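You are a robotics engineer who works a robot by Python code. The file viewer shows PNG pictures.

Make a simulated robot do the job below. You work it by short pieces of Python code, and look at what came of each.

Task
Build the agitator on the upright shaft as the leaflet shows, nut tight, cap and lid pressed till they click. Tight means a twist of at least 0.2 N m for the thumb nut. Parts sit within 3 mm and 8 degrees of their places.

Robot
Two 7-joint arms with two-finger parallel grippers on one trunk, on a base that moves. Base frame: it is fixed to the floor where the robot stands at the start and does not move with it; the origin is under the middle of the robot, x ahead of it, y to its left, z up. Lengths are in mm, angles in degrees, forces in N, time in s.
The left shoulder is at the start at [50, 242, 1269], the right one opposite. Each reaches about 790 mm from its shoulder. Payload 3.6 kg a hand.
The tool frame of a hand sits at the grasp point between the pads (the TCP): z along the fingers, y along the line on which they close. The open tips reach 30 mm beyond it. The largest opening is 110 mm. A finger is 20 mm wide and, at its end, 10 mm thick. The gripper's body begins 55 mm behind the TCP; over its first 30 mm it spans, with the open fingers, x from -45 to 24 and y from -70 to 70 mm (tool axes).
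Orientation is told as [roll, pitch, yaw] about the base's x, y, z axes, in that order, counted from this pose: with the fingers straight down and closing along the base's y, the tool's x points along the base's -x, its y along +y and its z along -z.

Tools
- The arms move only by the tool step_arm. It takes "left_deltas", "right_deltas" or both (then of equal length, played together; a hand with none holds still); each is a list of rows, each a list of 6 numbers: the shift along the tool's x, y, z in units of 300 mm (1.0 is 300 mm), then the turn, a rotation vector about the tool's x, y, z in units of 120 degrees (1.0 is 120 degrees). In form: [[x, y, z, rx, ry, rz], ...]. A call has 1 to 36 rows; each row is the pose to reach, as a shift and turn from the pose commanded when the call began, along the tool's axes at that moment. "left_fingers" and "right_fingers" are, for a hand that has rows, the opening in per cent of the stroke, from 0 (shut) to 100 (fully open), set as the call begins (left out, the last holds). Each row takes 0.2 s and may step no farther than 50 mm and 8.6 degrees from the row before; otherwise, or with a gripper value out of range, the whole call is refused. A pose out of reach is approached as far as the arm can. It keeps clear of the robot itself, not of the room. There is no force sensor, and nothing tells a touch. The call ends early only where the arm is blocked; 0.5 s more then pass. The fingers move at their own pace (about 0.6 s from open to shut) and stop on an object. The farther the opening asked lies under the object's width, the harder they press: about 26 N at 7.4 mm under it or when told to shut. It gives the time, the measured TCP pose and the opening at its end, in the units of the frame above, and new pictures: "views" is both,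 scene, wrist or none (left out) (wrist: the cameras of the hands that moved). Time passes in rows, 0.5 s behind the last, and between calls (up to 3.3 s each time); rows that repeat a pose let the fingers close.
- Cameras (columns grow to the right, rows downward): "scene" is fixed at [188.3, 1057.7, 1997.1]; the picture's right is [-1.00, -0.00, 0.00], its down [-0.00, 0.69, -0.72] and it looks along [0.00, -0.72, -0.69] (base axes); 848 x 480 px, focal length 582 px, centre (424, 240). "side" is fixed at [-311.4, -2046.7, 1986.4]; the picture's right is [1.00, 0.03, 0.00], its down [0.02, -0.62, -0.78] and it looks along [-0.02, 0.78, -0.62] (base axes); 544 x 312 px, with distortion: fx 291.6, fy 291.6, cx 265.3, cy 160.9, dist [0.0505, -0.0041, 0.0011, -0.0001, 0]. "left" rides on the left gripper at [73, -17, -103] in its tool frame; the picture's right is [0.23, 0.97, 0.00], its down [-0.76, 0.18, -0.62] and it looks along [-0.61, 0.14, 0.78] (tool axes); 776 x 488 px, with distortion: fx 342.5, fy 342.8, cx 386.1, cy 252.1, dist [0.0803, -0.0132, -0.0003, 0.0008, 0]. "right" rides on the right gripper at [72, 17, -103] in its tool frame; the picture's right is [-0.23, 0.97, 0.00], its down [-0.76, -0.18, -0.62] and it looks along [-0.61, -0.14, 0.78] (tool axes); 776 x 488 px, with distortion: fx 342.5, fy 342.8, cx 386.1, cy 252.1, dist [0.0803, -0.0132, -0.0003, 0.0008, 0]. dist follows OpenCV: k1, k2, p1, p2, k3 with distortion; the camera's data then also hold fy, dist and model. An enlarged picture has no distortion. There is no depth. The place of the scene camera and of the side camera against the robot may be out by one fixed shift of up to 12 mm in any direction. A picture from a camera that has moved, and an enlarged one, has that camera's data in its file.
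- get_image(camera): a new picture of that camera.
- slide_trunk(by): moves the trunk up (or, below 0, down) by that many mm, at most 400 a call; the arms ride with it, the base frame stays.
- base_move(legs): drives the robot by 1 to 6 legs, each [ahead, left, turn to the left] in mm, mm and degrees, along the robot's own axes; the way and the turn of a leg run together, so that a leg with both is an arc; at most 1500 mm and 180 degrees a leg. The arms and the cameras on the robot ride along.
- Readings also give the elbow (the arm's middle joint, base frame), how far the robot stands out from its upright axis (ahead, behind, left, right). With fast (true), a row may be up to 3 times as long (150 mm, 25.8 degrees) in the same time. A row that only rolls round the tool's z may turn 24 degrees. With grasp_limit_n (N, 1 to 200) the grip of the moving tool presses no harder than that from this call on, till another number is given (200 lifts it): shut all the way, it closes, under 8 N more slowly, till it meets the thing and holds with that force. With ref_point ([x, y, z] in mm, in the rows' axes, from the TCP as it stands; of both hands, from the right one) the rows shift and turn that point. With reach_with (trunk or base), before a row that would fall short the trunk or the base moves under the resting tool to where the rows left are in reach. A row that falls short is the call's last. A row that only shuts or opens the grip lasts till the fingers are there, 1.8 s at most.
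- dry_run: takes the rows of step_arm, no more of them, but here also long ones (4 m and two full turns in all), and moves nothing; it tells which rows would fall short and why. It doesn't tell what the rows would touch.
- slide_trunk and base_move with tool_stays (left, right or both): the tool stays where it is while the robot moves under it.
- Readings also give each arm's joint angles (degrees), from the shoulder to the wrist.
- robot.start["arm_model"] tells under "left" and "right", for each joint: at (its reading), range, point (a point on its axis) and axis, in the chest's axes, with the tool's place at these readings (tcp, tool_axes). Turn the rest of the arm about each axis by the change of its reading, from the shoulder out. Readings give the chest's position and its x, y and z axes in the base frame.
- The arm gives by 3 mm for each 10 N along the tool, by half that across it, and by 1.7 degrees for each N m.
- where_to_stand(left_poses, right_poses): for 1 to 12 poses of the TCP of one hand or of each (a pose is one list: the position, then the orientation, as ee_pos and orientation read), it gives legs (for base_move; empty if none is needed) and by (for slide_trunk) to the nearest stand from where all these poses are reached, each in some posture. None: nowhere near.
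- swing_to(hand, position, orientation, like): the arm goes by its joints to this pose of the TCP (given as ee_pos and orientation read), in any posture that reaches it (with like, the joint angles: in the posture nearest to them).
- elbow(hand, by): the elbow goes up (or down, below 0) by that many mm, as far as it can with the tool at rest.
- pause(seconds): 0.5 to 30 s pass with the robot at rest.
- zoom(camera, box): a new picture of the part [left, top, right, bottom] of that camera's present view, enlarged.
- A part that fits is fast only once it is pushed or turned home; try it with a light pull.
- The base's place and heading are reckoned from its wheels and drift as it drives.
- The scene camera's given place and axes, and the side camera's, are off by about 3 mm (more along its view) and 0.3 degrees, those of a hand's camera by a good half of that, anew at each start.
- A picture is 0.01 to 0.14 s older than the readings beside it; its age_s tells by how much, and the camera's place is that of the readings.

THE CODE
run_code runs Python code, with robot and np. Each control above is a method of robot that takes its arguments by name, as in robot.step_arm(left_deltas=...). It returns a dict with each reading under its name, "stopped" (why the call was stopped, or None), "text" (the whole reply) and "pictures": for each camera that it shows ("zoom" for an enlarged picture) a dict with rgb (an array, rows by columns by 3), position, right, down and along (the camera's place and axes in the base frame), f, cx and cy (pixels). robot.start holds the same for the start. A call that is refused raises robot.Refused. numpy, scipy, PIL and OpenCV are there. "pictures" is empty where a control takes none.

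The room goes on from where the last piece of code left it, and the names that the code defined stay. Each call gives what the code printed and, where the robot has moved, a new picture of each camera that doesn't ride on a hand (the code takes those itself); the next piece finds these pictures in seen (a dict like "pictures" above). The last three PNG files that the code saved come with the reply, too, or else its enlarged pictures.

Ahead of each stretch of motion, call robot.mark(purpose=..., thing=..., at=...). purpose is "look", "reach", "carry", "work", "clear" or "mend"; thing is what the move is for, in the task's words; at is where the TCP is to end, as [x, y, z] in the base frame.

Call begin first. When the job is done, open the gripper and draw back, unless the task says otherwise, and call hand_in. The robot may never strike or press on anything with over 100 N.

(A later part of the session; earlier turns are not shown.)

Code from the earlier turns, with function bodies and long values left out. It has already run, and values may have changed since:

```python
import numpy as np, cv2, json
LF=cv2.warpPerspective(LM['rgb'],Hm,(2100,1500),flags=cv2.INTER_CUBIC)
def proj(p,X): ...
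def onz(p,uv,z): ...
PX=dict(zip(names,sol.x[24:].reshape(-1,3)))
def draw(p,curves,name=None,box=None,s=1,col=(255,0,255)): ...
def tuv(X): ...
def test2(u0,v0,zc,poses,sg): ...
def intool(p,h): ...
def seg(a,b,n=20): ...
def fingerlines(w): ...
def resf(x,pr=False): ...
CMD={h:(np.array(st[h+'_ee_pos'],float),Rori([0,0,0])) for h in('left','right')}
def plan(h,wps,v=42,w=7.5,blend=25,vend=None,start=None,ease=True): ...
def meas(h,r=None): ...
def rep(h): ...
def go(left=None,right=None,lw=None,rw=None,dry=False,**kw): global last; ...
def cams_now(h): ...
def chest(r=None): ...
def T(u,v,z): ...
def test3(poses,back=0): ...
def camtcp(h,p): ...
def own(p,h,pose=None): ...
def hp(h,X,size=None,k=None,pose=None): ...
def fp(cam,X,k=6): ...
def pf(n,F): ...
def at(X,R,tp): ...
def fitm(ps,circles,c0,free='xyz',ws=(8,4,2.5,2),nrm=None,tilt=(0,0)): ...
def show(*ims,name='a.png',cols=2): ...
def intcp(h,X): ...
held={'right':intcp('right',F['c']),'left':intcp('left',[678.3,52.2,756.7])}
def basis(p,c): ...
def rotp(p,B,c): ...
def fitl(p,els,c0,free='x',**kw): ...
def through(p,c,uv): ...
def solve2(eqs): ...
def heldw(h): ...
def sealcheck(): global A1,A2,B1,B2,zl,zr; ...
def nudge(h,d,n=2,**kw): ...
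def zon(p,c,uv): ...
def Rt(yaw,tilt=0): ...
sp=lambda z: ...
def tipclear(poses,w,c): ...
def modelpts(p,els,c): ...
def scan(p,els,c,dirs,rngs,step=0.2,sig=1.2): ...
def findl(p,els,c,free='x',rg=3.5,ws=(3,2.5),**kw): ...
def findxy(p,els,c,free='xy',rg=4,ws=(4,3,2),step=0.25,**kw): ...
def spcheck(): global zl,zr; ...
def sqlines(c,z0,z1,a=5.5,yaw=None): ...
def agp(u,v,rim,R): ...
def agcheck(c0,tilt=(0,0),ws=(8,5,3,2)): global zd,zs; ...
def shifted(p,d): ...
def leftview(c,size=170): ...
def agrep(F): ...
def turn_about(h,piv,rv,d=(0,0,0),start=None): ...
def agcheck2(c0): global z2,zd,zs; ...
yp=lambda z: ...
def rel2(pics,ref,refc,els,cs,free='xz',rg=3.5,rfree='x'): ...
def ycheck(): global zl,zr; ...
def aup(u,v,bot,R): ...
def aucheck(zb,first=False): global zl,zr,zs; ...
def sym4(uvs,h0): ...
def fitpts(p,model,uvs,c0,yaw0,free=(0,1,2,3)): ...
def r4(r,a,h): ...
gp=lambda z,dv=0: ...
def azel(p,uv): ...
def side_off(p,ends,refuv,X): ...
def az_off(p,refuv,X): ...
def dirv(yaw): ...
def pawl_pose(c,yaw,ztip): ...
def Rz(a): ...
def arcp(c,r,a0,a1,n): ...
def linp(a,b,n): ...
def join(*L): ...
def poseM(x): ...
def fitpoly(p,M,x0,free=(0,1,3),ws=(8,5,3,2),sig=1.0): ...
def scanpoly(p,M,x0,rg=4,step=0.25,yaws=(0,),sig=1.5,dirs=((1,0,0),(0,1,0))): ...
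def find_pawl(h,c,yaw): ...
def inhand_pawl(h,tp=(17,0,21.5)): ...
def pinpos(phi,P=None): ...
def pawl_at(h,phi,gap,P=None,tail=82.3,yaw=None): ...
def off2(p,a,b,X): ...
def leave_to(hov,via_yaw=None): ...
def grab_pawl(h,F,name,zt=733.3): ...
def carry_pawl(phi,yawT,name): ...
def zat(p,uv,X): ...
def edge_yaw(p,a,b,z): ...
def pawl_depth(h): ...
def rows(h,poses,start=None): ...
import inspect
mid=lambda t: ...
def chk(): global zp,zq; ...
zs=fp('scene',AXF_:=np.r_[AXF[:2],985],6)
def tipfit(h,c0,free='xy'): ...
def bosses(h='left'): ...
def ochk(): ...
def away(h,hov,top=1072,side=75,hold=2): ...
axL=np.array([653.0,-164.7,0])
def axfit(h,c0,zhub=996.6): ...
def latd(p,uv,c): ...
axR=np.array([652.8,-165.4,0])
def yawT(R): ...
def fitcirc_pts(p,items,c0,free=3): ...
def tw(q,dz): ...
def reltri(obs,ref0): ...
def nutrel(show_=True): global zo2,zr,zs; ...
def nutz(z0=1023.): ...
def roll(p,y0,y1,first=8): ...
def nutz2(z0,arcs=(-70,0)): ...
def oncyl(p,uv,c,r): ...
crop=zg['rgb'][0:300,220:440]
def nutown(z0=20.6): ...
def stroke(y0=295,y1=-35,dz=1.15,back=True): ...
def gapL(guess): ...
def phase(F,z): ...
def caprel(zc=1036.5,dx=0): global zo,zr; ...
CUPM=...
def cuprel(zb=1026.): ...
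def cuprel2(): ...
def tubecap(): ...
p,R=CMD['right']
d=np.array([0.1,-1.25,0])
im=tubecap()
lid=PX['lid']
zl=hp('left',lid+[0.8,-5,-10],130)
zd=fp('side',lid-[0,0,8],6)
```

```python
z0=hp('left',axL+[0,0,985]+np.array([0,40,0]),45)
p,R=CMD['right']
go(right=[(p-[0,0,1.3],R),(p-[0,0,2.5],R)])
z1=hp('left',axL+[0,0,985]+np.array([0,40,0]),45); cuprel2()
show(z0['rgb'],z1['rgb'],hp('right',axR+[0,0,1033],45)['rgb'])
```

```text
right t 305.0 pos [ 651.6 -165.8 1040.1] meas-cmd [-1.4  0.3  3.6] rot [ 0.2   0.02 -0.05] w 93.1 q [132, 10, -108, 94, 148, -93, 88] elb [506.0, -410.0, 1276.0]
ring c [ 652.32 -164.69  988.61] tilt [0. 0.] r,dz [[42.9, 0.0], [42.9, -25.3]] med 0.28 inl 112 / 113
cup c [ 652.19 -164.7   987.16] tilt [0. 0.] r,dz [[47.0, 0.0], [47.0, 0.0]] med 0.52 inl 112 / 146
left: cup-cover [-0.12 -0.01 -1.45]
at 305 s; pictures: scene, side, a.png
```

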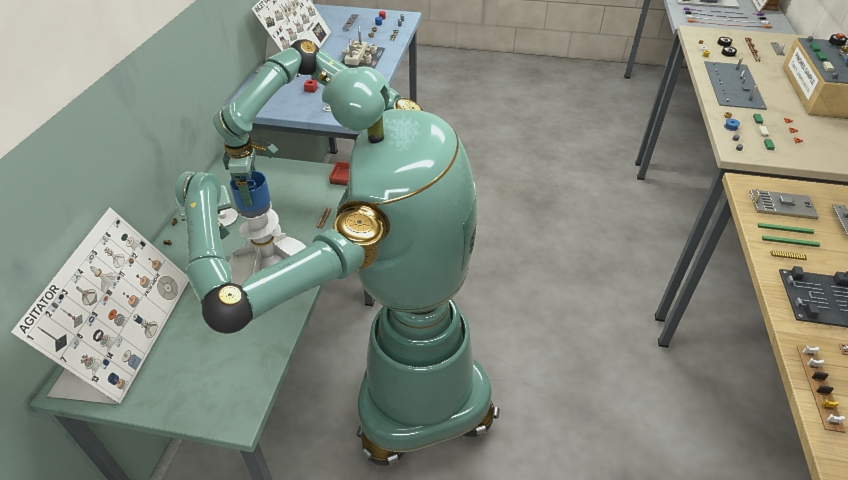

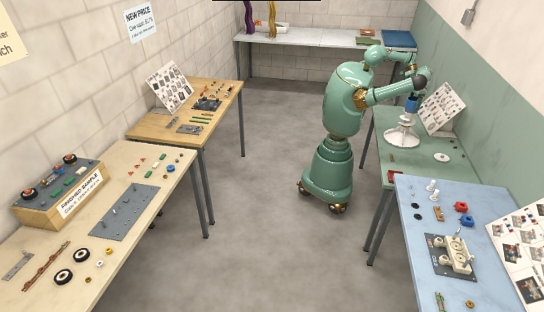

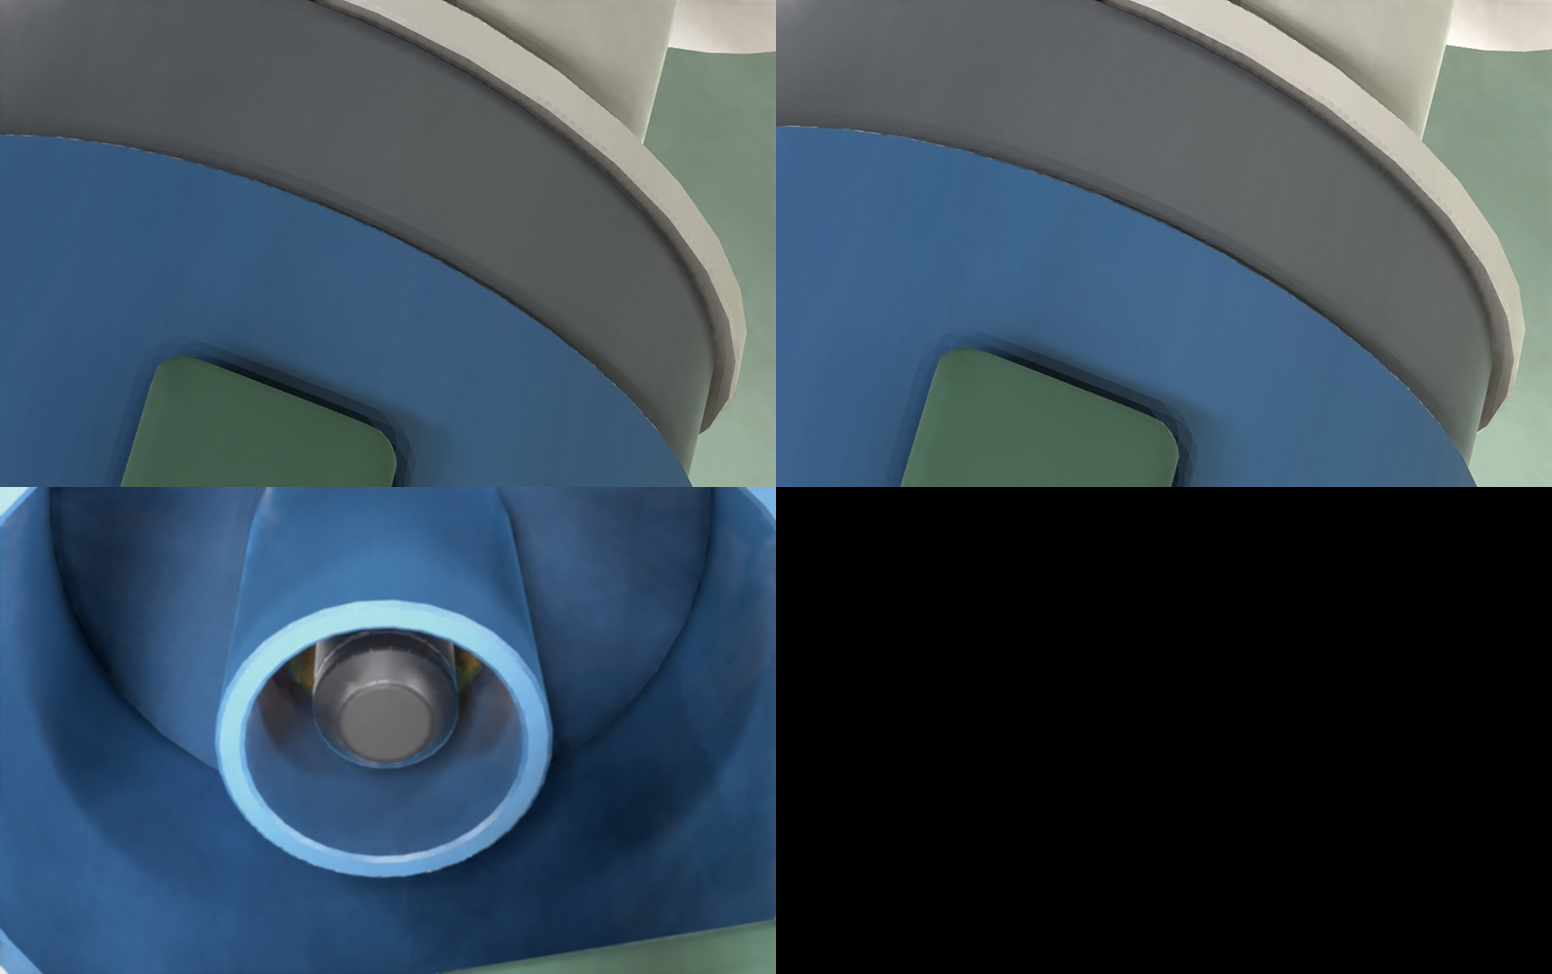

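```python
z=hp('right',heldw('right')-[0,0,35],125)
F=findxy(z,CUPM[:2],heldw('right'),'xyz',rg=2,step=0.25,ws=(4,3,2)); pf('rim',F)
for dz in (-56,-59,-62):
    G=fitm(z,[dict(r=17.9,dz=dz,arcs=[(-60,60)],fz=1),dict(r=43.7,dz=dz,arcs=[(70,125),(-125,-70)],fz=1),dict(r=47,dz=-65.9,arcs=[(-30,30)],fz=1)],F['c'],'',ws=(5,3,2)); pf('floor',G)
show(draw(z,F['curves']+G['curves']),fp('side',AXF_+[0,0,25],6)['rgb'])
print([k for k in ('LF','crop','LM') if k in globals()]); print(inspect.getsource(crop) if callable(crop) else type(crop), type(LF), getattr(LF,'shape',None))
```

```text
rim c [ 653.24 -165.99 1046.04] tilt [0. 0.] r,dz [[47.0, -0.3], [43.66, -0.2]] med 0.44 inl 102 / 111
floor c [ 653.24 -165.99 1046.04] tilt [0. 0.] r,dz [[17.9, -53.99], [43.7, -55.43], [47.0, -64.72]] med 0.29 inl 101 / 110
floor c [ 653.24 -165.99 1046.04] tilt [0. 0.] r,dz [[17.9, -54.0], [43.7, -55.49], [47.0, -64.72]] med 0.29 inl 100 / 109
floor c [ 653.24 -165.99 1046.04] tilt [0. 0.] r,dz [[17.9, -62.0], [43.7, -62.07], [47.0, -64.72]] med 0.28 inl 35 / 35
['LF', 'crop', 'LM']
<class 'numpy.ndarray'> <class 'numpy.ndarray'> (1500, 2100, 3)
at 305 s; pictures: a.png
```

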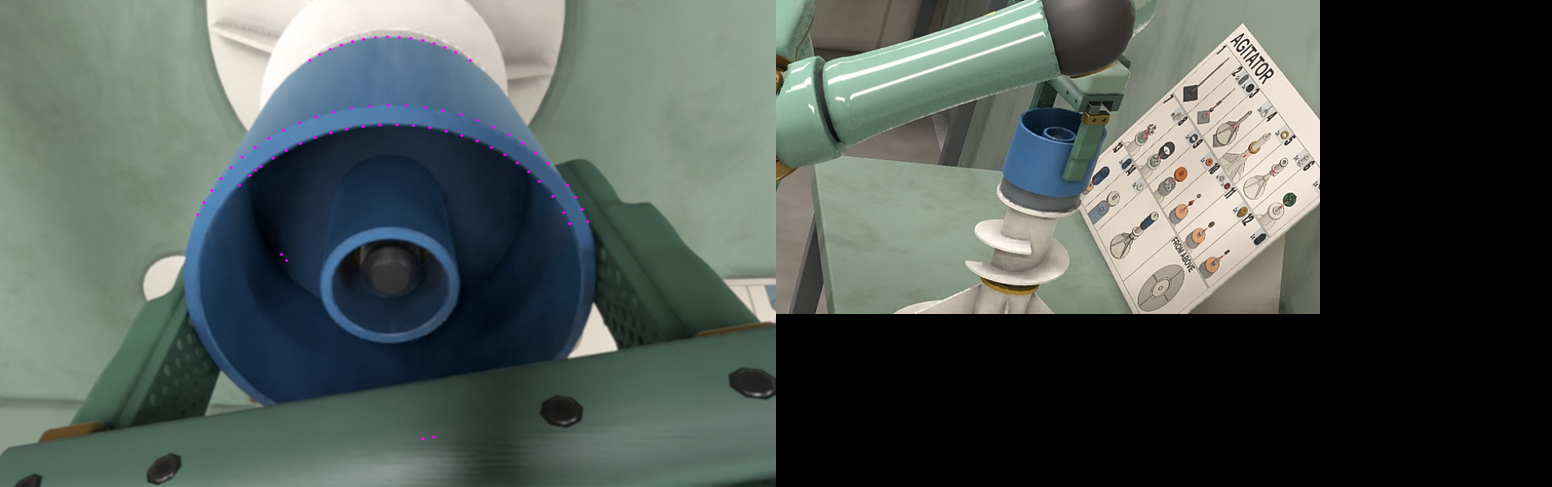

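```python
show(LF[::2,::2].copy(),name='a.png')
print(LF.shape)
```

```text
(1500, 2100, 3)
at 305 s; pictures: a.png
```

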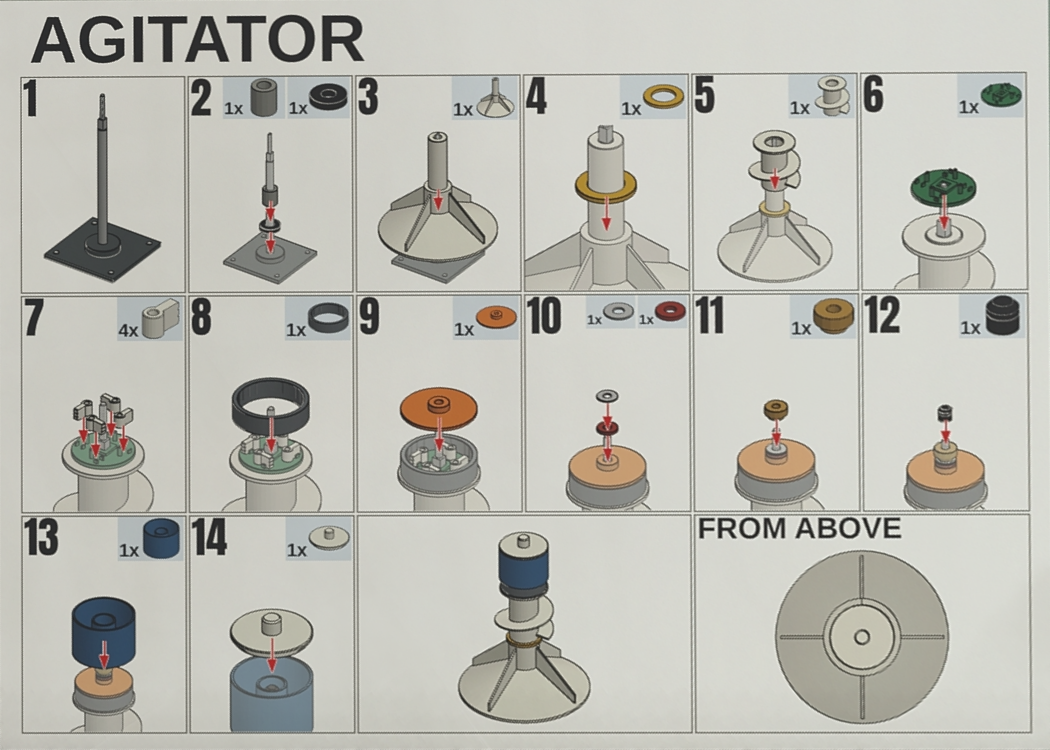

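```python
a_=cv2.resize(LF[1050:1290,950:1150],None,fx=4,fy=4,interpolation=cv2.INTER_CUBIC)
b_=cv2.resize(LF[1180:1460,110:310],None,fx=3.4,fy=3.4,interpolation=cv2.INTER_CUBIC)
c_=cv2.resize(LF[1200:1465,440:650],None,fx=3.4,fy=3.4,interpolation=cv2.INTER_CUBIC)
show(a_,b_,c_,cols=3)
```

```text
at 305 s; pictures: none, as the robot has not moved
```

View /workdir/runs/start0/a.png

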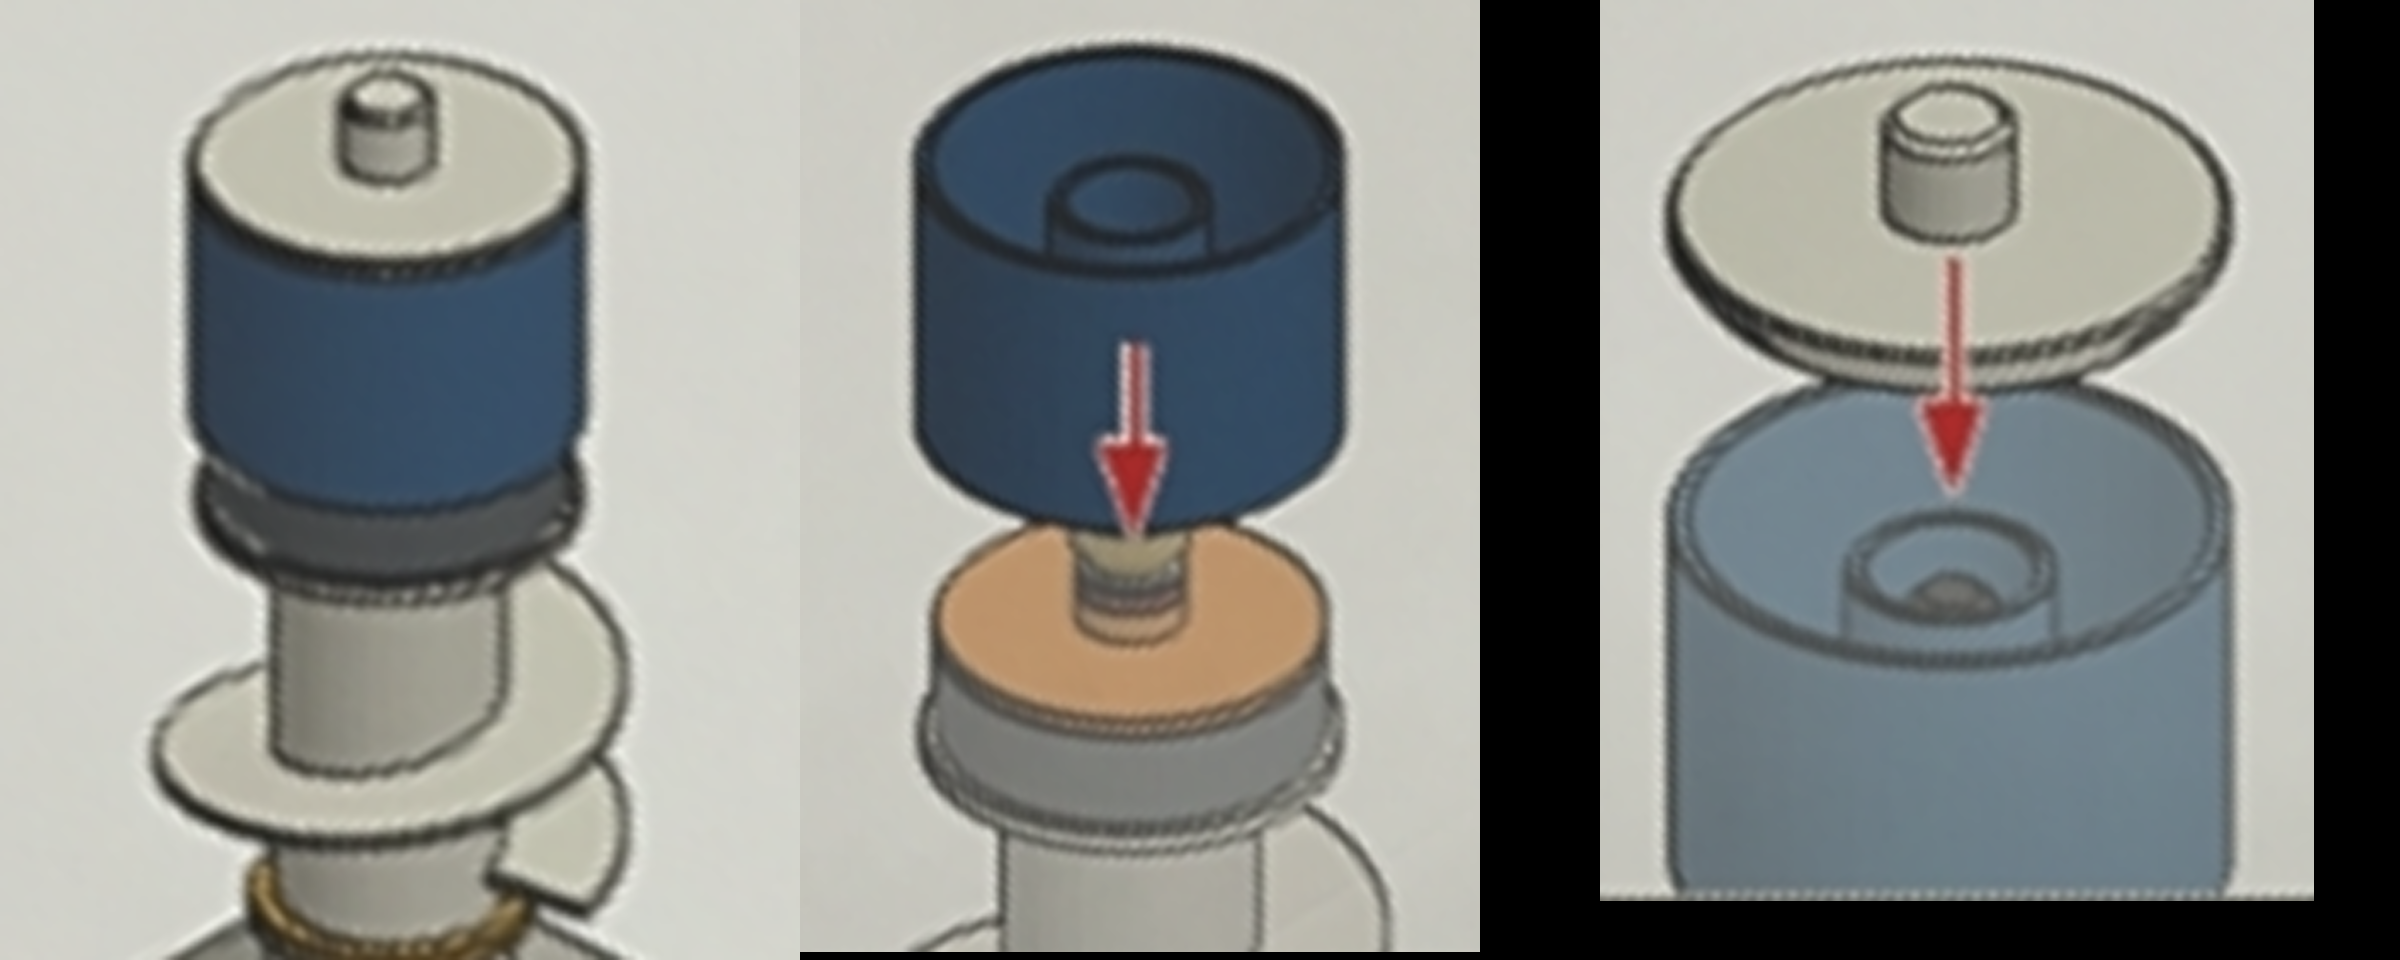

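```python
def prof(x,y0,y1,w=3):
    g=LF[y0:y1,x-w:x+w+1].astype(float).mean(1); return g
for nm,x,y0,y1 in [('final',1047,1055,1210),('p13',207,1330,1440),('p14',543,1290,1400)]:
    g=prof(x,y0,y1); print(nm)
    print(' '.join('%d:%d/%d'%(y0+i,v[0],v[2]) for i,v in enumerate(g)))
for nm,y,x0,x1 in [('final cup',1135,990,1105),('p13 cup',1265,135,280),('p14 cup',1400,450,640)]:
    g=LF[y-2:y+3,x0:x1,0].astype(float).mean(0); print(nm,' '.join('%d:%d'%(x0+i,v) for i,v in enumerate(g) if i<16 or i>len(g)-18))
```

```text
final
1055:210/202 1056:210/202 1057:211/203 1058:213/205 1059:217/209 1060:223/215 1061:212/204 1062:174/166 1063:132/123 1064:124/114 1065:152/140 1066:163/150 1067:139/126 1068:111/97 1069:120/106 1070:162/147 1071:194/179 1072:205/189 1073:206/190 1074:206/190 1075:198/183 1076:174/159 1077:135/122 1078:105/93 1079:94/83 1080:90/79 1081:92/80 1082:111/99 1083:138/126 1084:154/141 1085:157/144 1086:155/141 1087:152/138 1088:152/138 1089:153/140 1090:156/142 1091:158/146 1092:154/141 1093:133/120 1094:104/91 1095:96/83 1096:126/112 1097:171/156 1098:198/182 1099:202/185 1100:197/180 1101:194/176 1102:192/174 1103:192/174 1104:192/174 1105:192/174 1106:192/174 1107:191/173 1108:192/174 1109:195/177 1110:200/182 1111:204/187 1112:194/179 1113:160/147 1114:112/101 1115:69/61 1116:50/45 1117:54/54 1118:60/65 1119:55/67 1120:50/69 1121:53/79 1122:58/90 1123:58/95 1124:56/97 1125:55/97 1126:54/97 1127:54/97 1128:53/98 1129:53/98 1130:54/98 1131:54/98 1132:54/98 1133:54/98 1134:54/99 1135:53/98 1136:53/98 1137:53/98 1138:54/98 1139:54/98 1140:54/98 1141:54/98 1142:54/98 1143:54/98 1144:54/98 1145:54/98 1146:54/98 1147:54/98 1148:54/98 1149:54/98 1150:54/98 1151:53/98 1152:54/98 1153:54/98 1154:54/98 1155:54/98 1156:54/98 1157:54/98 1158:54/98 1159:53/98 1160:53/98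 1161:53/98 1162:54/98 1163:54/98 1164:54/98 1165:54/98 1166:54/98 1167:53/98 1168:53/98 1169:53/98 1170:54/98 1171:54/98 1172:56/98 1173:58/99 1174:59/96 1175:56/88 1176:49/75 1177:44/64 1178:49/63 1179:61/71 1180:72/79 1181:76/81 1182:75/79 1183:74/78 1184:74/77 1185:73/77 1186:73/77 1187:73/77 1188:74/77 1189:74/78 1190:76/79 1191:75/79 1192:69/72 1193:58/60 1194:46/47 1195:42/41 1196:50/47 1197:72/67 1198:94/88 1199:97/89 1200:94/84 1201:107/95 1202:133/120 1203:153/140 1204:159/146 1205:158/144 1206:156/142 1207:154/139 1208:153/138 1209:153/138
p13
1330:150/81 1331:151/90 1332:149/96 1333:146/102 1334:145/107 1335:138/106 1336:132/102 1337:132/103 1338:137/107 1339:144/111 1340:151/114 1341:155/114 1342:155/113 1343:154/111 1344:152/110 1345:148/109 1346:142/107 1347:135/104 1348:122/97 1349:107/87 1350:100/86 1351:99/89 1352:94/86 1353:84/78 1354:80/72 1355:85/74 1356:97/83 1357:108/90 1358:108/85 1359:101/74 1360:104/71 1361:123/83 1362:148/101 1363:164/112 1364:171/115 1365:169/113 1366:161/105 1367:144/89 1368:127/71 1369:130/72 1370:156/93 1371:182/113 1372:191/118 1373:191/114 1374:189/110 1375:188/108 1376:188/107 1377:188/107 1378:188/108 1379:189/108 1380:189/107 1381:188/107 1382:188/107 1383:188/108 1384:188/108 1385:189/109 1386:189/111 1387:188/114 1388:186/117 1389:176/113 1390:151/97 1391:123/76 1392:112/72 1393:121/87 1394:126/98 1395:113/90 1396:96/78 1397:95/82 1398:109/101 1399:124/118 1400:129/125 1401:128/125 1402:126/124 1403:126/123 1404:126/123 1405:126/123 1406:126/123 1407:126/123 1408:126/123 1409:126/123 1410:126/123 1411:126/123 1412:125/122 1413:125/122 1414:124/123 1415:125/123 1416:126/124 1417:127/124 1418:128/126 1419:127/124 1420:119/116 1421:105/101 1422:92/88 1423:88/83 1424:88/82 1425:97/91 1426:124/117 1427:153/145 1428:159/151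 1429:136/127 1430:114/105 1431:122/113 1432:149/140 1433:169/159 1434:173/162 1435:169/159 1436:167/156 1437:166/155 1438:166/154 1439:165/153
p14
1290:179/128 1291:178/128 1292:179/129 1293:180/130 1294:179/129 1295:178/128 1296:179/127 1297:179/128 1298:180/128 1299:181/130 1300:184/133 1301:182/131 1302:172/121 1303:168/116 1304:171/119 1305:171/118 1306:167/115 1307:169/117 1308:174/122 1309:178/125 1310:179/127 1311:181/129 1312:181/129 1313:176/123 1314:174/117 1315:181/118 1316:188/116 1317:184/102 1318:172/79 1319:160/56 1320:156/44 1321:159/41 1322:164/41 1323:167/42 1324:167/43 1325:166/42 1326:165/42 1327:164/43 1328:162/42 1329:160/43 1330:158/46 1331:156/48 1332:154/51 1333:154/56 1334:156/64 1335:158/73 1336:158/80 1337:154/84 1338:153/92 1339:158/106 1340:163/121 1341:162/130 1342:163/141 1343:164/154 1344:160/159 1345:148/155 1346:135/148 1347:126/142 1348:117/133 1349:104/118 1350:88/100 1351:77/87 1352:73/82 1353:77/88 1354:91/105 1355:108/125 1356:118/139 1357:119/144 1358:117/144 1359:115/142 1360:114/142 1361:113/142 1362:114/142 1363:115/142 1364:116/142 1365:118/142 1366:117/139 1367:109/127 1368:96/110 1369:89/97 1370:92/97 1371:101/102 1372:108/107 1373:111/108 1374:112/109 1375:111/107 1376:104/101 1377:94/91 1378:88/85 1379:86/85 1380:84/84 1381:80/83 1382:79/85 1383:85/95 1384:99/113 1385:112/131 1386:118/140 1387:118/142 1388:118/142 1389:118/141 1390:115/135 1391:103/119 1392:89/102 1393:80/91 1394:77/87 1395:78/89 1396:87/99 1397:101/117 1398:113/132 1399:117/140
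final cup 990:211 991:213 992:219 993:225 994:222 995:196 996:143 997:88 998:55 999:42 1000:44 1001:49 1002:50 1003:50 1004:50 1005:50 1088:56 1089:56 1090:56 1091:57 1092:55 1093:50 1094:48 1095:65 1096:103 1097:152 1098:193 1099:213 1100:219 1101:217 1102:214 1103:212 1104:211
p13 cup 135:204 136:204 137:205 138:207 139:209 140:209 141:196 142:159 143:106 144:58 145:39 146:42 147:47 148:48 149:48 150:48 263:52 264:52 265:51 266:48 267:43 268:46 269:71 270:116 271:163 272:191 273:205 274:208 275:205 276:203 277:202 278:201 279:201
p14 cup 450:201 451:202 452:202 453:202 454:204 455:207 456:211 457:205 458:176 459:127 460:87 461:77 462:87 463:101 464:108 465:108 623:101 624:101 625:117 626:148 627:180 628:202 629:209 630:208 631:205 632:203 633:203 634:203 635:203 636:203 637:202 638:202 639:202
at 305 s; pictures: none, as the robot has not moved
```

```python
p,R=CMD['right']; CU0=p.copy()
robot.mark(purpose='work',thing='blue cup',at=(p-[0,0,3.5]).tolist())
go(right=[(p-[0,0,1.8],R),(p-[0,0,3.5],R)])
z2=hp('left',axL+[0,0,985]+np.array([0,40,0]),45); cuprel2()
show(z1['rgb'],z2['rgb'],hp('right',axR+[0,0,1033],45)['rgb'])
```

```text
right t 305.7 pos [ 651.5 -166.2 1039.8] meas-cmd [-1.5 -0.1  6.8] rot [ 0.8   0.06 -0.15] w 93.1 q [132, 10, -108, 94, 148, -92, 88] elb [508.0, -415.0, 1275.0]
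ring c [ 652.59 -164.68  988.58] tilt [0. 0.] r,dz [[42.9, 0.0], [42.9, -25.3]] med 0.46 inl 107 / 113
cup c [ 652.45 -164.69  987.08] tilt [0. 0.] r,dz [[47.0, 0.0], [47.0, 0.0]] med 0.43 inl 121 / 143
left: cup-cover [-0.14 -0.01 -1.49]
at 306 s; pictures: scene, side, a.png
```

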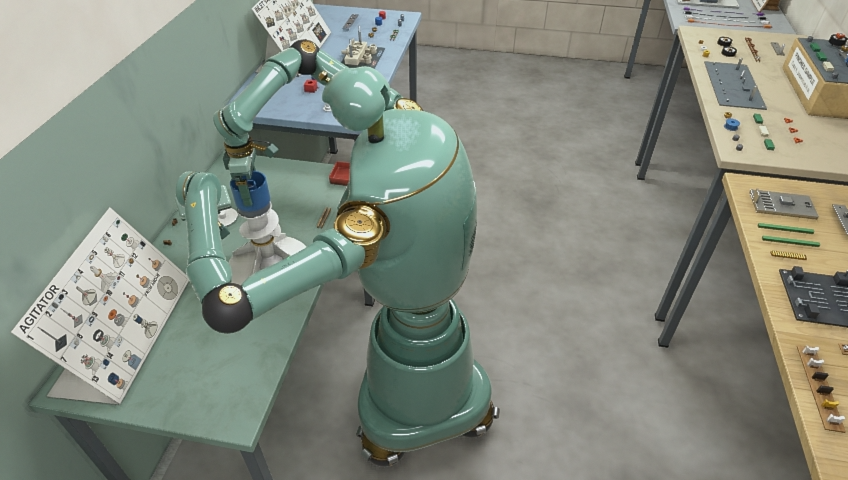

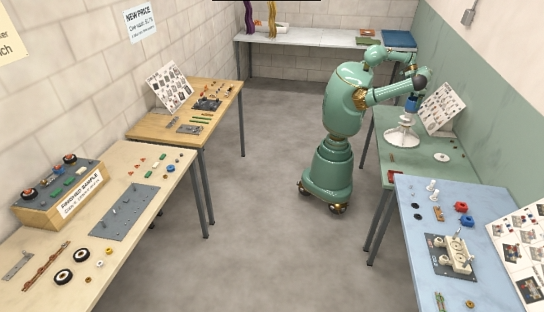

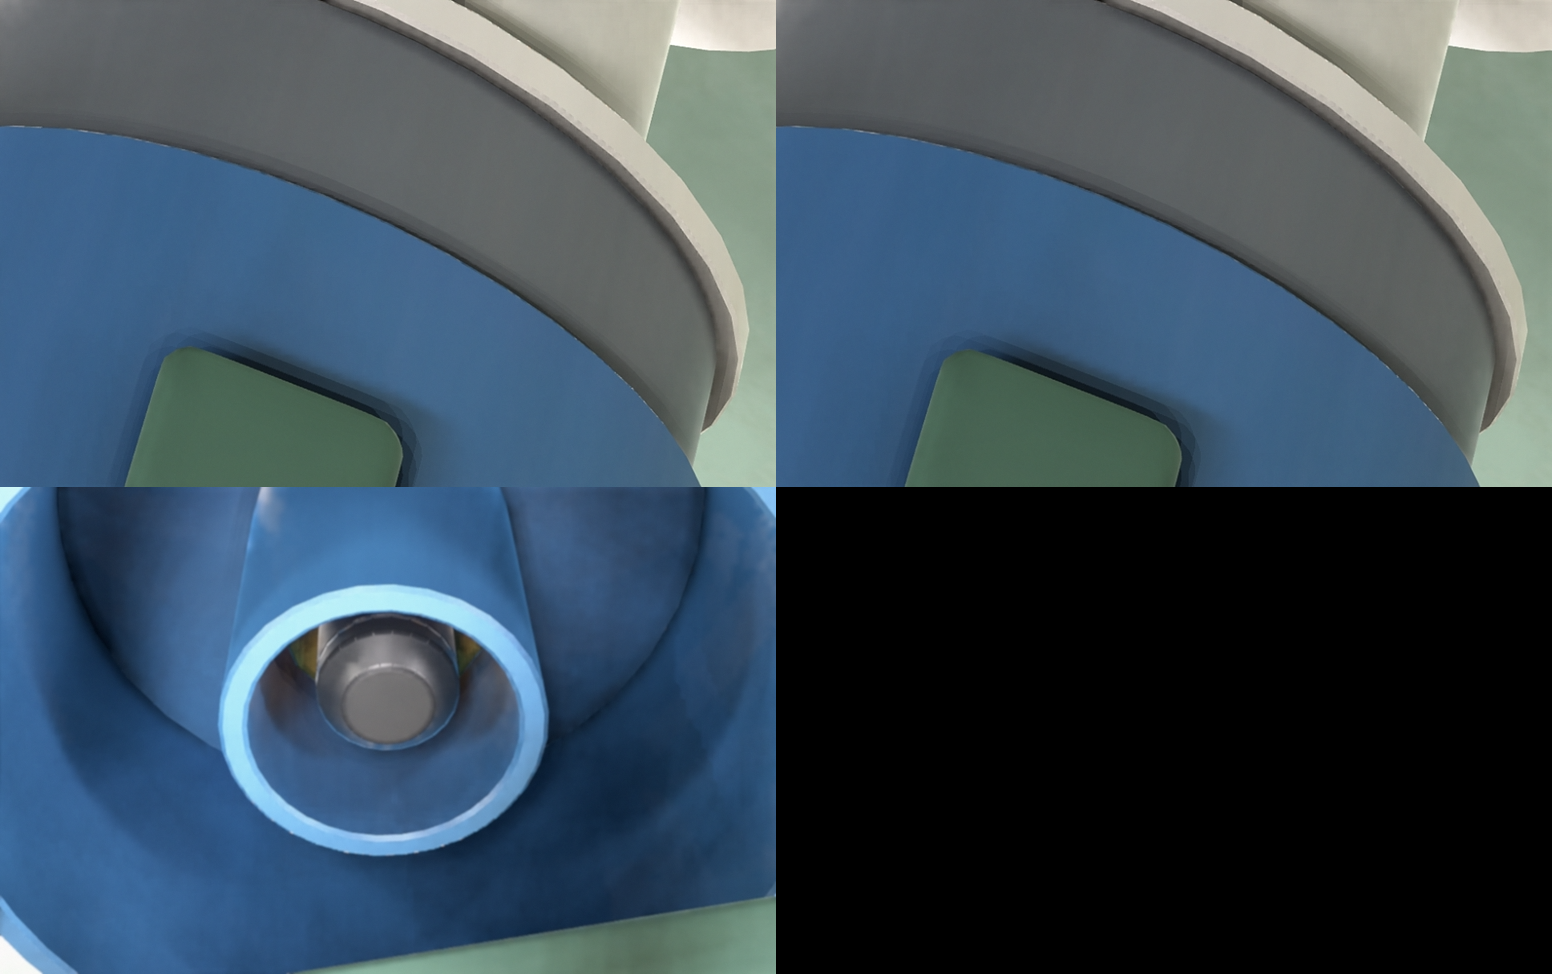

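```python
R=CMD['right'][1]; d=np.array([0.1,1.1,0])
robot.mark(purpose='mend',thing='blue cup',at=(CU0+d-[0,0,2.5]).tolist())
go(right=[(CU0+[0,0,0.5],R),(CU0+[0,0,2.0]+d*0.5,R),(CU0+[0,0,2.0]+d,R),(CU0+d+[0,0,0.5],R),(CU0+d-[0,0,1.2],R),(CU0+d-[0,0,2.5],R)])
z3=hp('left',axL+[0,0,985]+np.array([0,40,0]),45); cuprel2()
show(z2['rgb'],z3['rgb'],hp('right',axR+[0,0,1033],45)['rgb'])
```

```text
right t 307.1 pos [ 650.4 -165.4 1038.7] meas-cmd [-2.7 -0.4  4.7] rot [ 0.09  0.11 -0.05] w 93.1 q [132, 10, -108, 94, 148, -93, 88] elb [508.0, -414.0, 1279.0]
ring c [ 652.32 -164.69  988.62] tilt [0. 0.] r,dz [[42.9, 0.0], [42.9, -25.3]] med 0.42 inl 108 / 112
Traceback (most recent call last):
  File "code41", line 25, in findl
    return fitl(p,els,scan(p,els,c,dirs,[rg]*len(dirs),0.1 if len(dirs)==1 else 0.2),free,ws=ws,**kw)
  File "code31", line 10, in fitl
    F=fitm(rotp(p,B,c0),els,[0,0,0],free,**kw); F['d']=F['c'].copy(); F['c']=c0+B@F['c']; F['B']=B
  File "code27", line 27, in fitm
    s=least_squares(f,x[idx],loss='cauchy',f_scale=0.7); x[idx]=s.x
  File "code27", line 26, in f
    return np.concatenate([((proj(p,pts(y,i,u,h))-e)*nv).sum(1) for p,i,u,h,e,nv,j in E if len(u)])
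           ~~~~~~~~~~~~~~^^^^^^^^^^^^^^^^^^^^^^^^^^^^^^^^^^^^^^^^^^^^^^^^^^^^^^^^^^^^^^^^^^^^^^^^^^
ValueError: need at least one array to concatenate
at 307 s; pictures: scene, side, 813_zoom.png, 814_zoom.png
```

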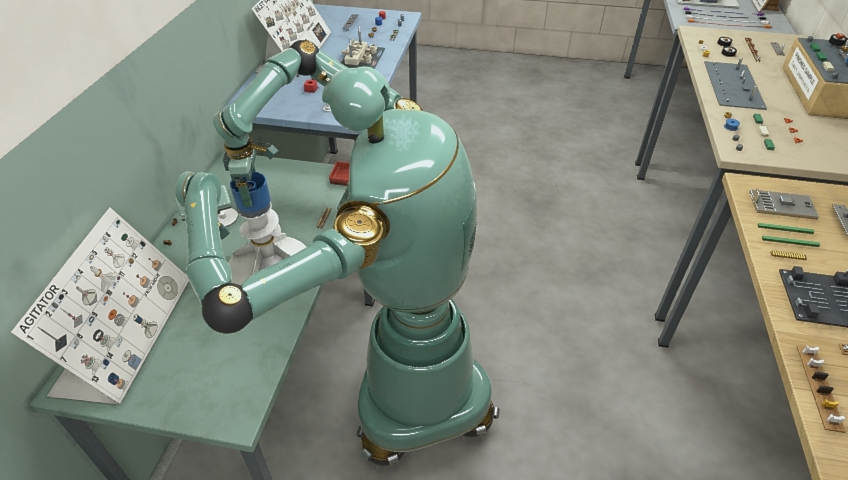

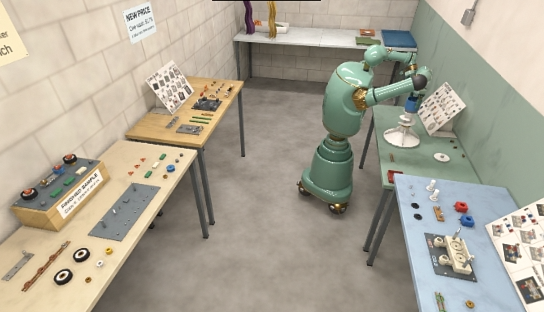

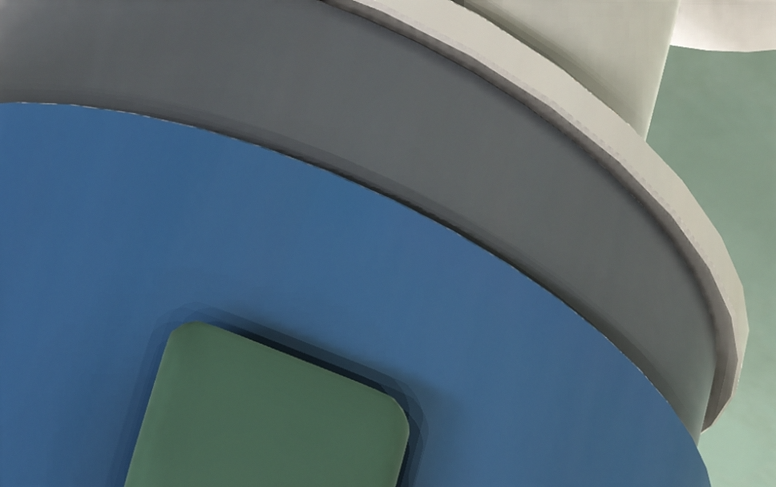

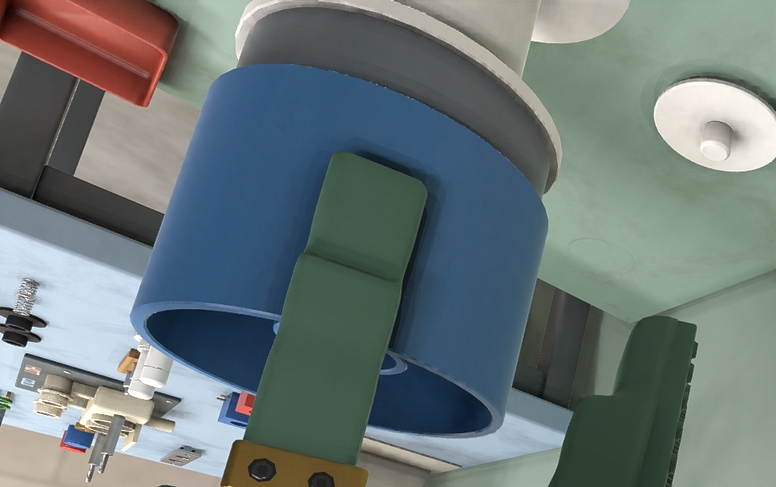

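```python
lid=PX['lid']+[-2,-4,0]
zl=hp('left',PX['lid']+[0.8,-5,-10],130)
for zz in (741,):
    ck=onz(zl,(363,780-487),zz); print('knob top',ck)
Fl=findl(zl,[dict(r=47,dz=-15.5,arcs=[(85,275)],fz=1,fr=1),dict(r=10.5,side=(-13,-3),fr=1),dict(r=10.5,dz=-15,arcs=[(-70,70)],fz=1)],ck,'x',rg=2,ws=(5,3,2)); pf('lid',Fl)
for nm,uv,r in [('disc top near',(375,617-487),46.3),('disc bottom near',(378,606-487),47),('plug bottom',(380,599-487),43.3),('knob foot',(375,706-487),10.8)]: print(nm,oncyl(zl,uv,Fl['c'],r))
a,Ra=CMD['right']
for yw,tl in [(5,0),(5,8),(5,14),(5,20),(5,25)]:
    R=Rt(yw,tl); g=at(np.r_[lid[:2],732],R,[-1,0,32])
    print(yw,tl,robot.dry_run(right_deltas=rows('right',[(a*[1,1,0]+[0,0,1092],Ra),(T(100,-130,1060),R),(g[0]+[0,0,60],R),g]))['text'])
show(draw(zl,Fl['curves']))
```

```text
knob top [ 854.96 -407.36  741.  ]
lid c [ 855.06 -407.32  741.  ] tilt [0. 0.] r,dz [[46.68, -15.89], [11.2, 0.0], [10.5, -16.08]] med 0.4 inl 126 / 153
disc top near 720.51
disc bottom near 717.33
plug bottom 711.96
knob foot 722.8
5 0 right hand would fall short: row 3, 4 (row 3: the arm is stretched; short by 23.0 mm and 0.0 degrees; the last pose is in reach with the trunk moved by -150.0 mm; with reach_with the robot looks for a place from which the rows are in reach)
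5 8 every row is in reach
5 14 every row is in reach
5 20 every row is in reach
5 25 every row is in reach
at 307 s; pictures: scene, side, a.png
```

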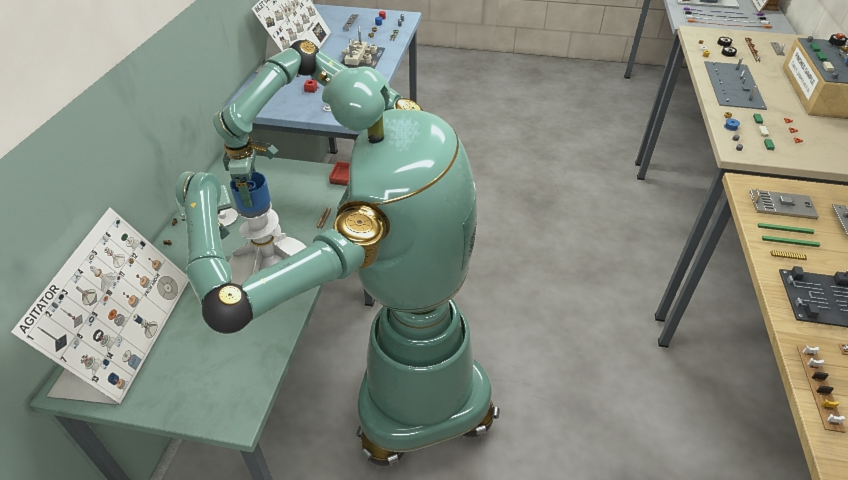

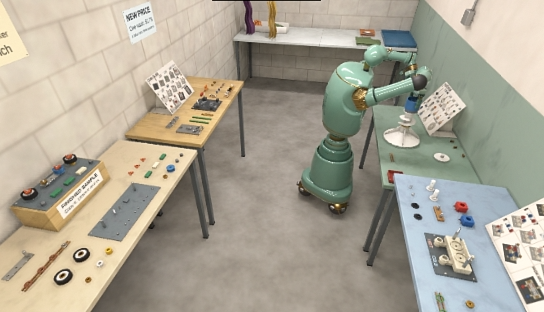

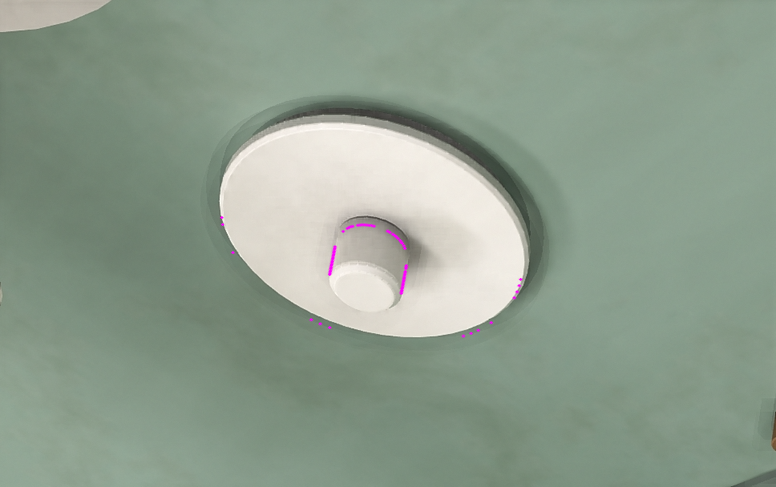

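```python
zd=fp('side',PX['lid'],6); im=cv2.resize(zd['rgb'][110:200,210:335],None,fx=5.4,fy=5.4,interpolation=cv2.INTER_CUBIC)
for zz in (746,748,750,752):
    ck=onz(zl,(363.5,289),zz); print(zz,ck,'side px',(proj(zd,ck+[-0.8,5,0])[0]-[210,110])*5.4,[oncyl(zl,uv,ck,r) for uv,r in [((375,130),46.3),((378,119),47),((380,112),43.3),((375,219),11)]])
show(im)
```

```text
746 [ 851.31 -398.8   746.  ] side px [364.16 250.76] [727.85, 724.73, 719.41, 729.76]
748 [ 850.19 -396.11  748.  ] side px [356.67 235.46] [730.14, 727.05, 721.74, 731.89]
750 [ 849.07 -393.43  750.  ] side px [349.2  220.18] [732.44, 729.37, 724.07, 734.02]
752 [ 847.95 -390.74  752.  ] side px [341.72 204.91] [734.73, 731.68, 726.4, 736.15]
at 307 s; pictures: a.png
```

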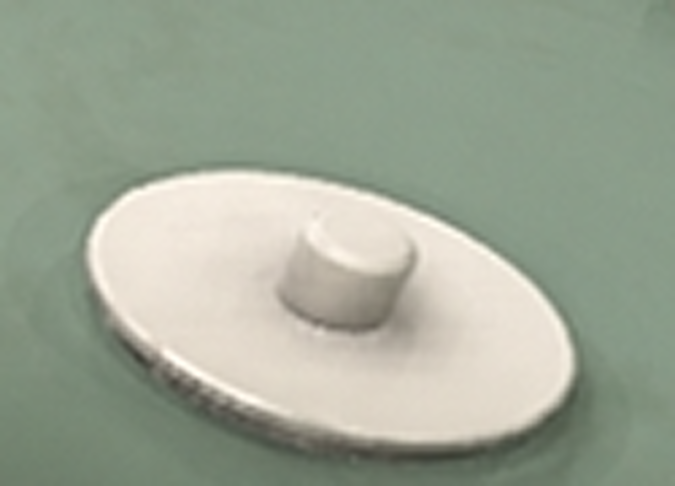

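```python
LID=np.array([848.3,-397.0,745.0]); RLd=Rt(8,12); a,Ra=CMD['right']; a1=a+[0,0,2.6]
hovR=at(LID+[0,0,16],RLd,[-1,0,33])
plR=[(a1,Ra),(a1,Ra)]+plan('right',[(a*[1,1,0]+[0,0,1094],Ra),(T(75,-85,1094),Rt(12,4)),(T(205,-185,920),RLd),(hovR[0]+[0,0,40],RLd),hovR],blend=12,vend=6,start=(a1,Ra))
d=robot.dry_run(right_deltas=rows('right',plR+[(hovR[0]-[0,0,32],hovR[1])]))['text']; print(d,len(plR)); print([tuv(p).round().tolist() for p,R in plR])
if 'every row' in d:
    robot.mark(purpose='reach',thing='white lid',at=hovR[0].tolist()); go(right=plR,rw=108); held.pop('right')
    zr=hp('right',LID-[0,0,12],115); zo=hp('left',axL+[0,0,1015],140); zs=fp('scene',AXF_+[0,0,25],6); zl=hp('left',LID+[2,0,0],150)
    show(zr['rgb'],zo['rgb'],zs['rgb'],zl['rgb'])
```

```text
every row is in reach 19
[[-0.0, -4.0, 1037.0], [-0.0, -4.0, 1037.0], [-0.0, -4.0, 1052.0], [-0.0, -4.0, 1084.0], [22.0, -29.0, 1094.0], [49.0, -57.0, 1094.0], [76.0, -86.0, 1091.0], [98.0, -103.0, 1063.0], [120.0, -119.0, 1034.0], [141.0, -136.0, 1005.0], [163.0, -152.0, 977.0], [184.0, -169.0, 948.0], [205.0, -185.0, 918.0], [215.0, -191.0, 881.0], [223.0, -196.0, 845.0], [226.0, -198.0, 822.0], [226.0, -198.0, 808.0], [226.0, -198.0, 799.0], [226.0, -198.0, 793.0]]
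right t 311.2 pos [ 839.4 -396.8  795.5] meas-cmd [-1.1 -0.1  2.4] rot [ 0.29 -0.01  0.21] w 108.4 q [94, 15, -109, 44, 114, -69, 40] elb [530.0, -445.0, 1078.0]
at 311 s; pictures: scene, side, a.png
```

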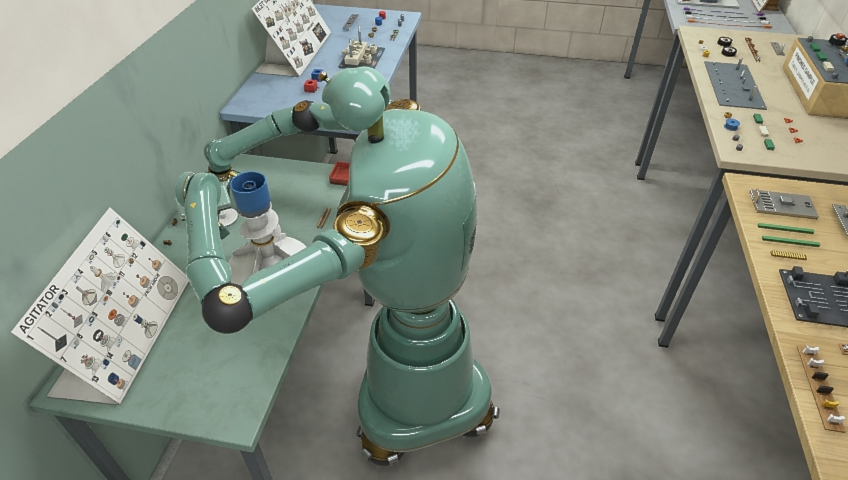

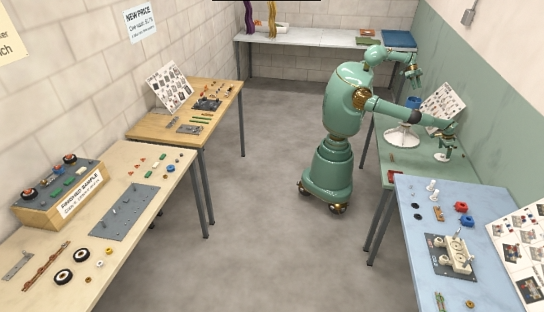

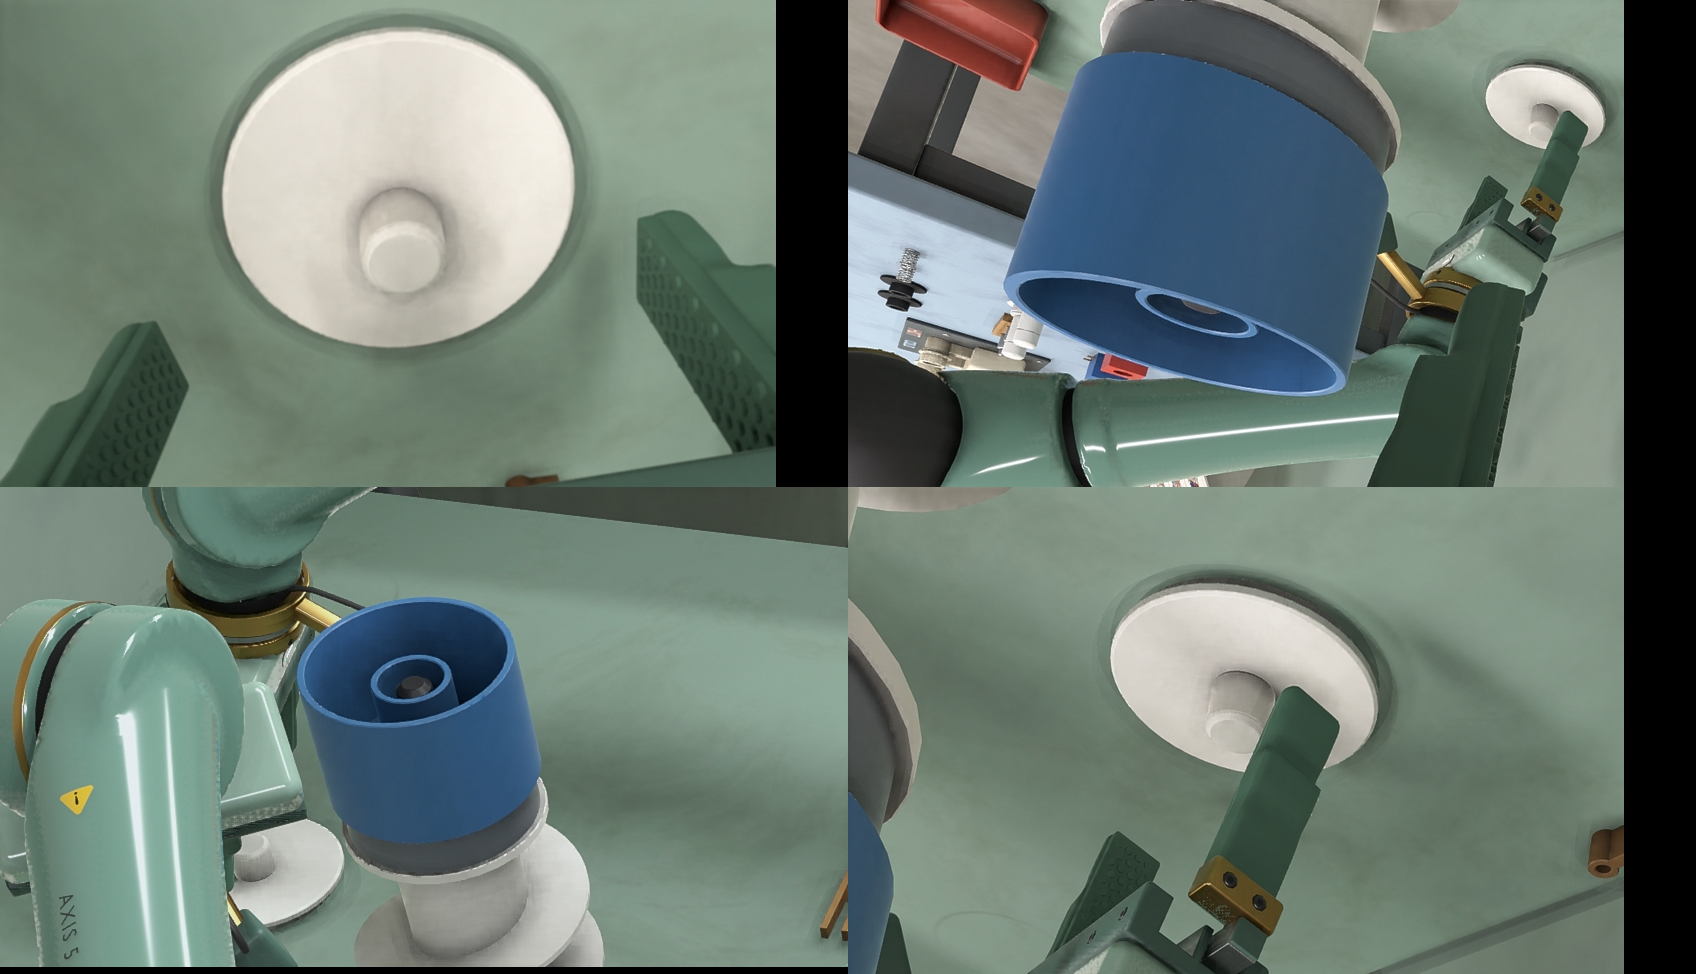

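```python
c,e=fitcirc_pts(zr,[((222,195),47,-1),((574,182),47,-1),((398,28),47,-3.5),((400,347),47,-0.6)],np.array([848,-394,726.]),3); print(c,e)
LIDM=[dict(r=47,dz=-0.6,arcs=[(100,260)]),dict(r=47,dz=-3.5,arcs=[(-65,65)])]
F=fitm(zr,LIDM+[dict(r=11,arcs=[(-70,70)],fr=1)],c,'xyz',ws=(4,3,2)); pf('lid',F); LD0=F['c'].copy()
print('knob top z',zat(zr,(403,261),LD0))
show(draw(zr,F['curves']))
```

```text
[ 849.79 -393.98  725.33] [ 0.13  0.13 -0.16 -0.1 ]
lid c [ 849.77 -394.03  725.04] tilt [0. 0.] r,dz [[47.0, -0.6], [47.0, -3.5], [10.81, 0.0]] med 0.25 inl 197 / 202
knob top z 742.2397500835352
at 311 s; pictures: a.png
```

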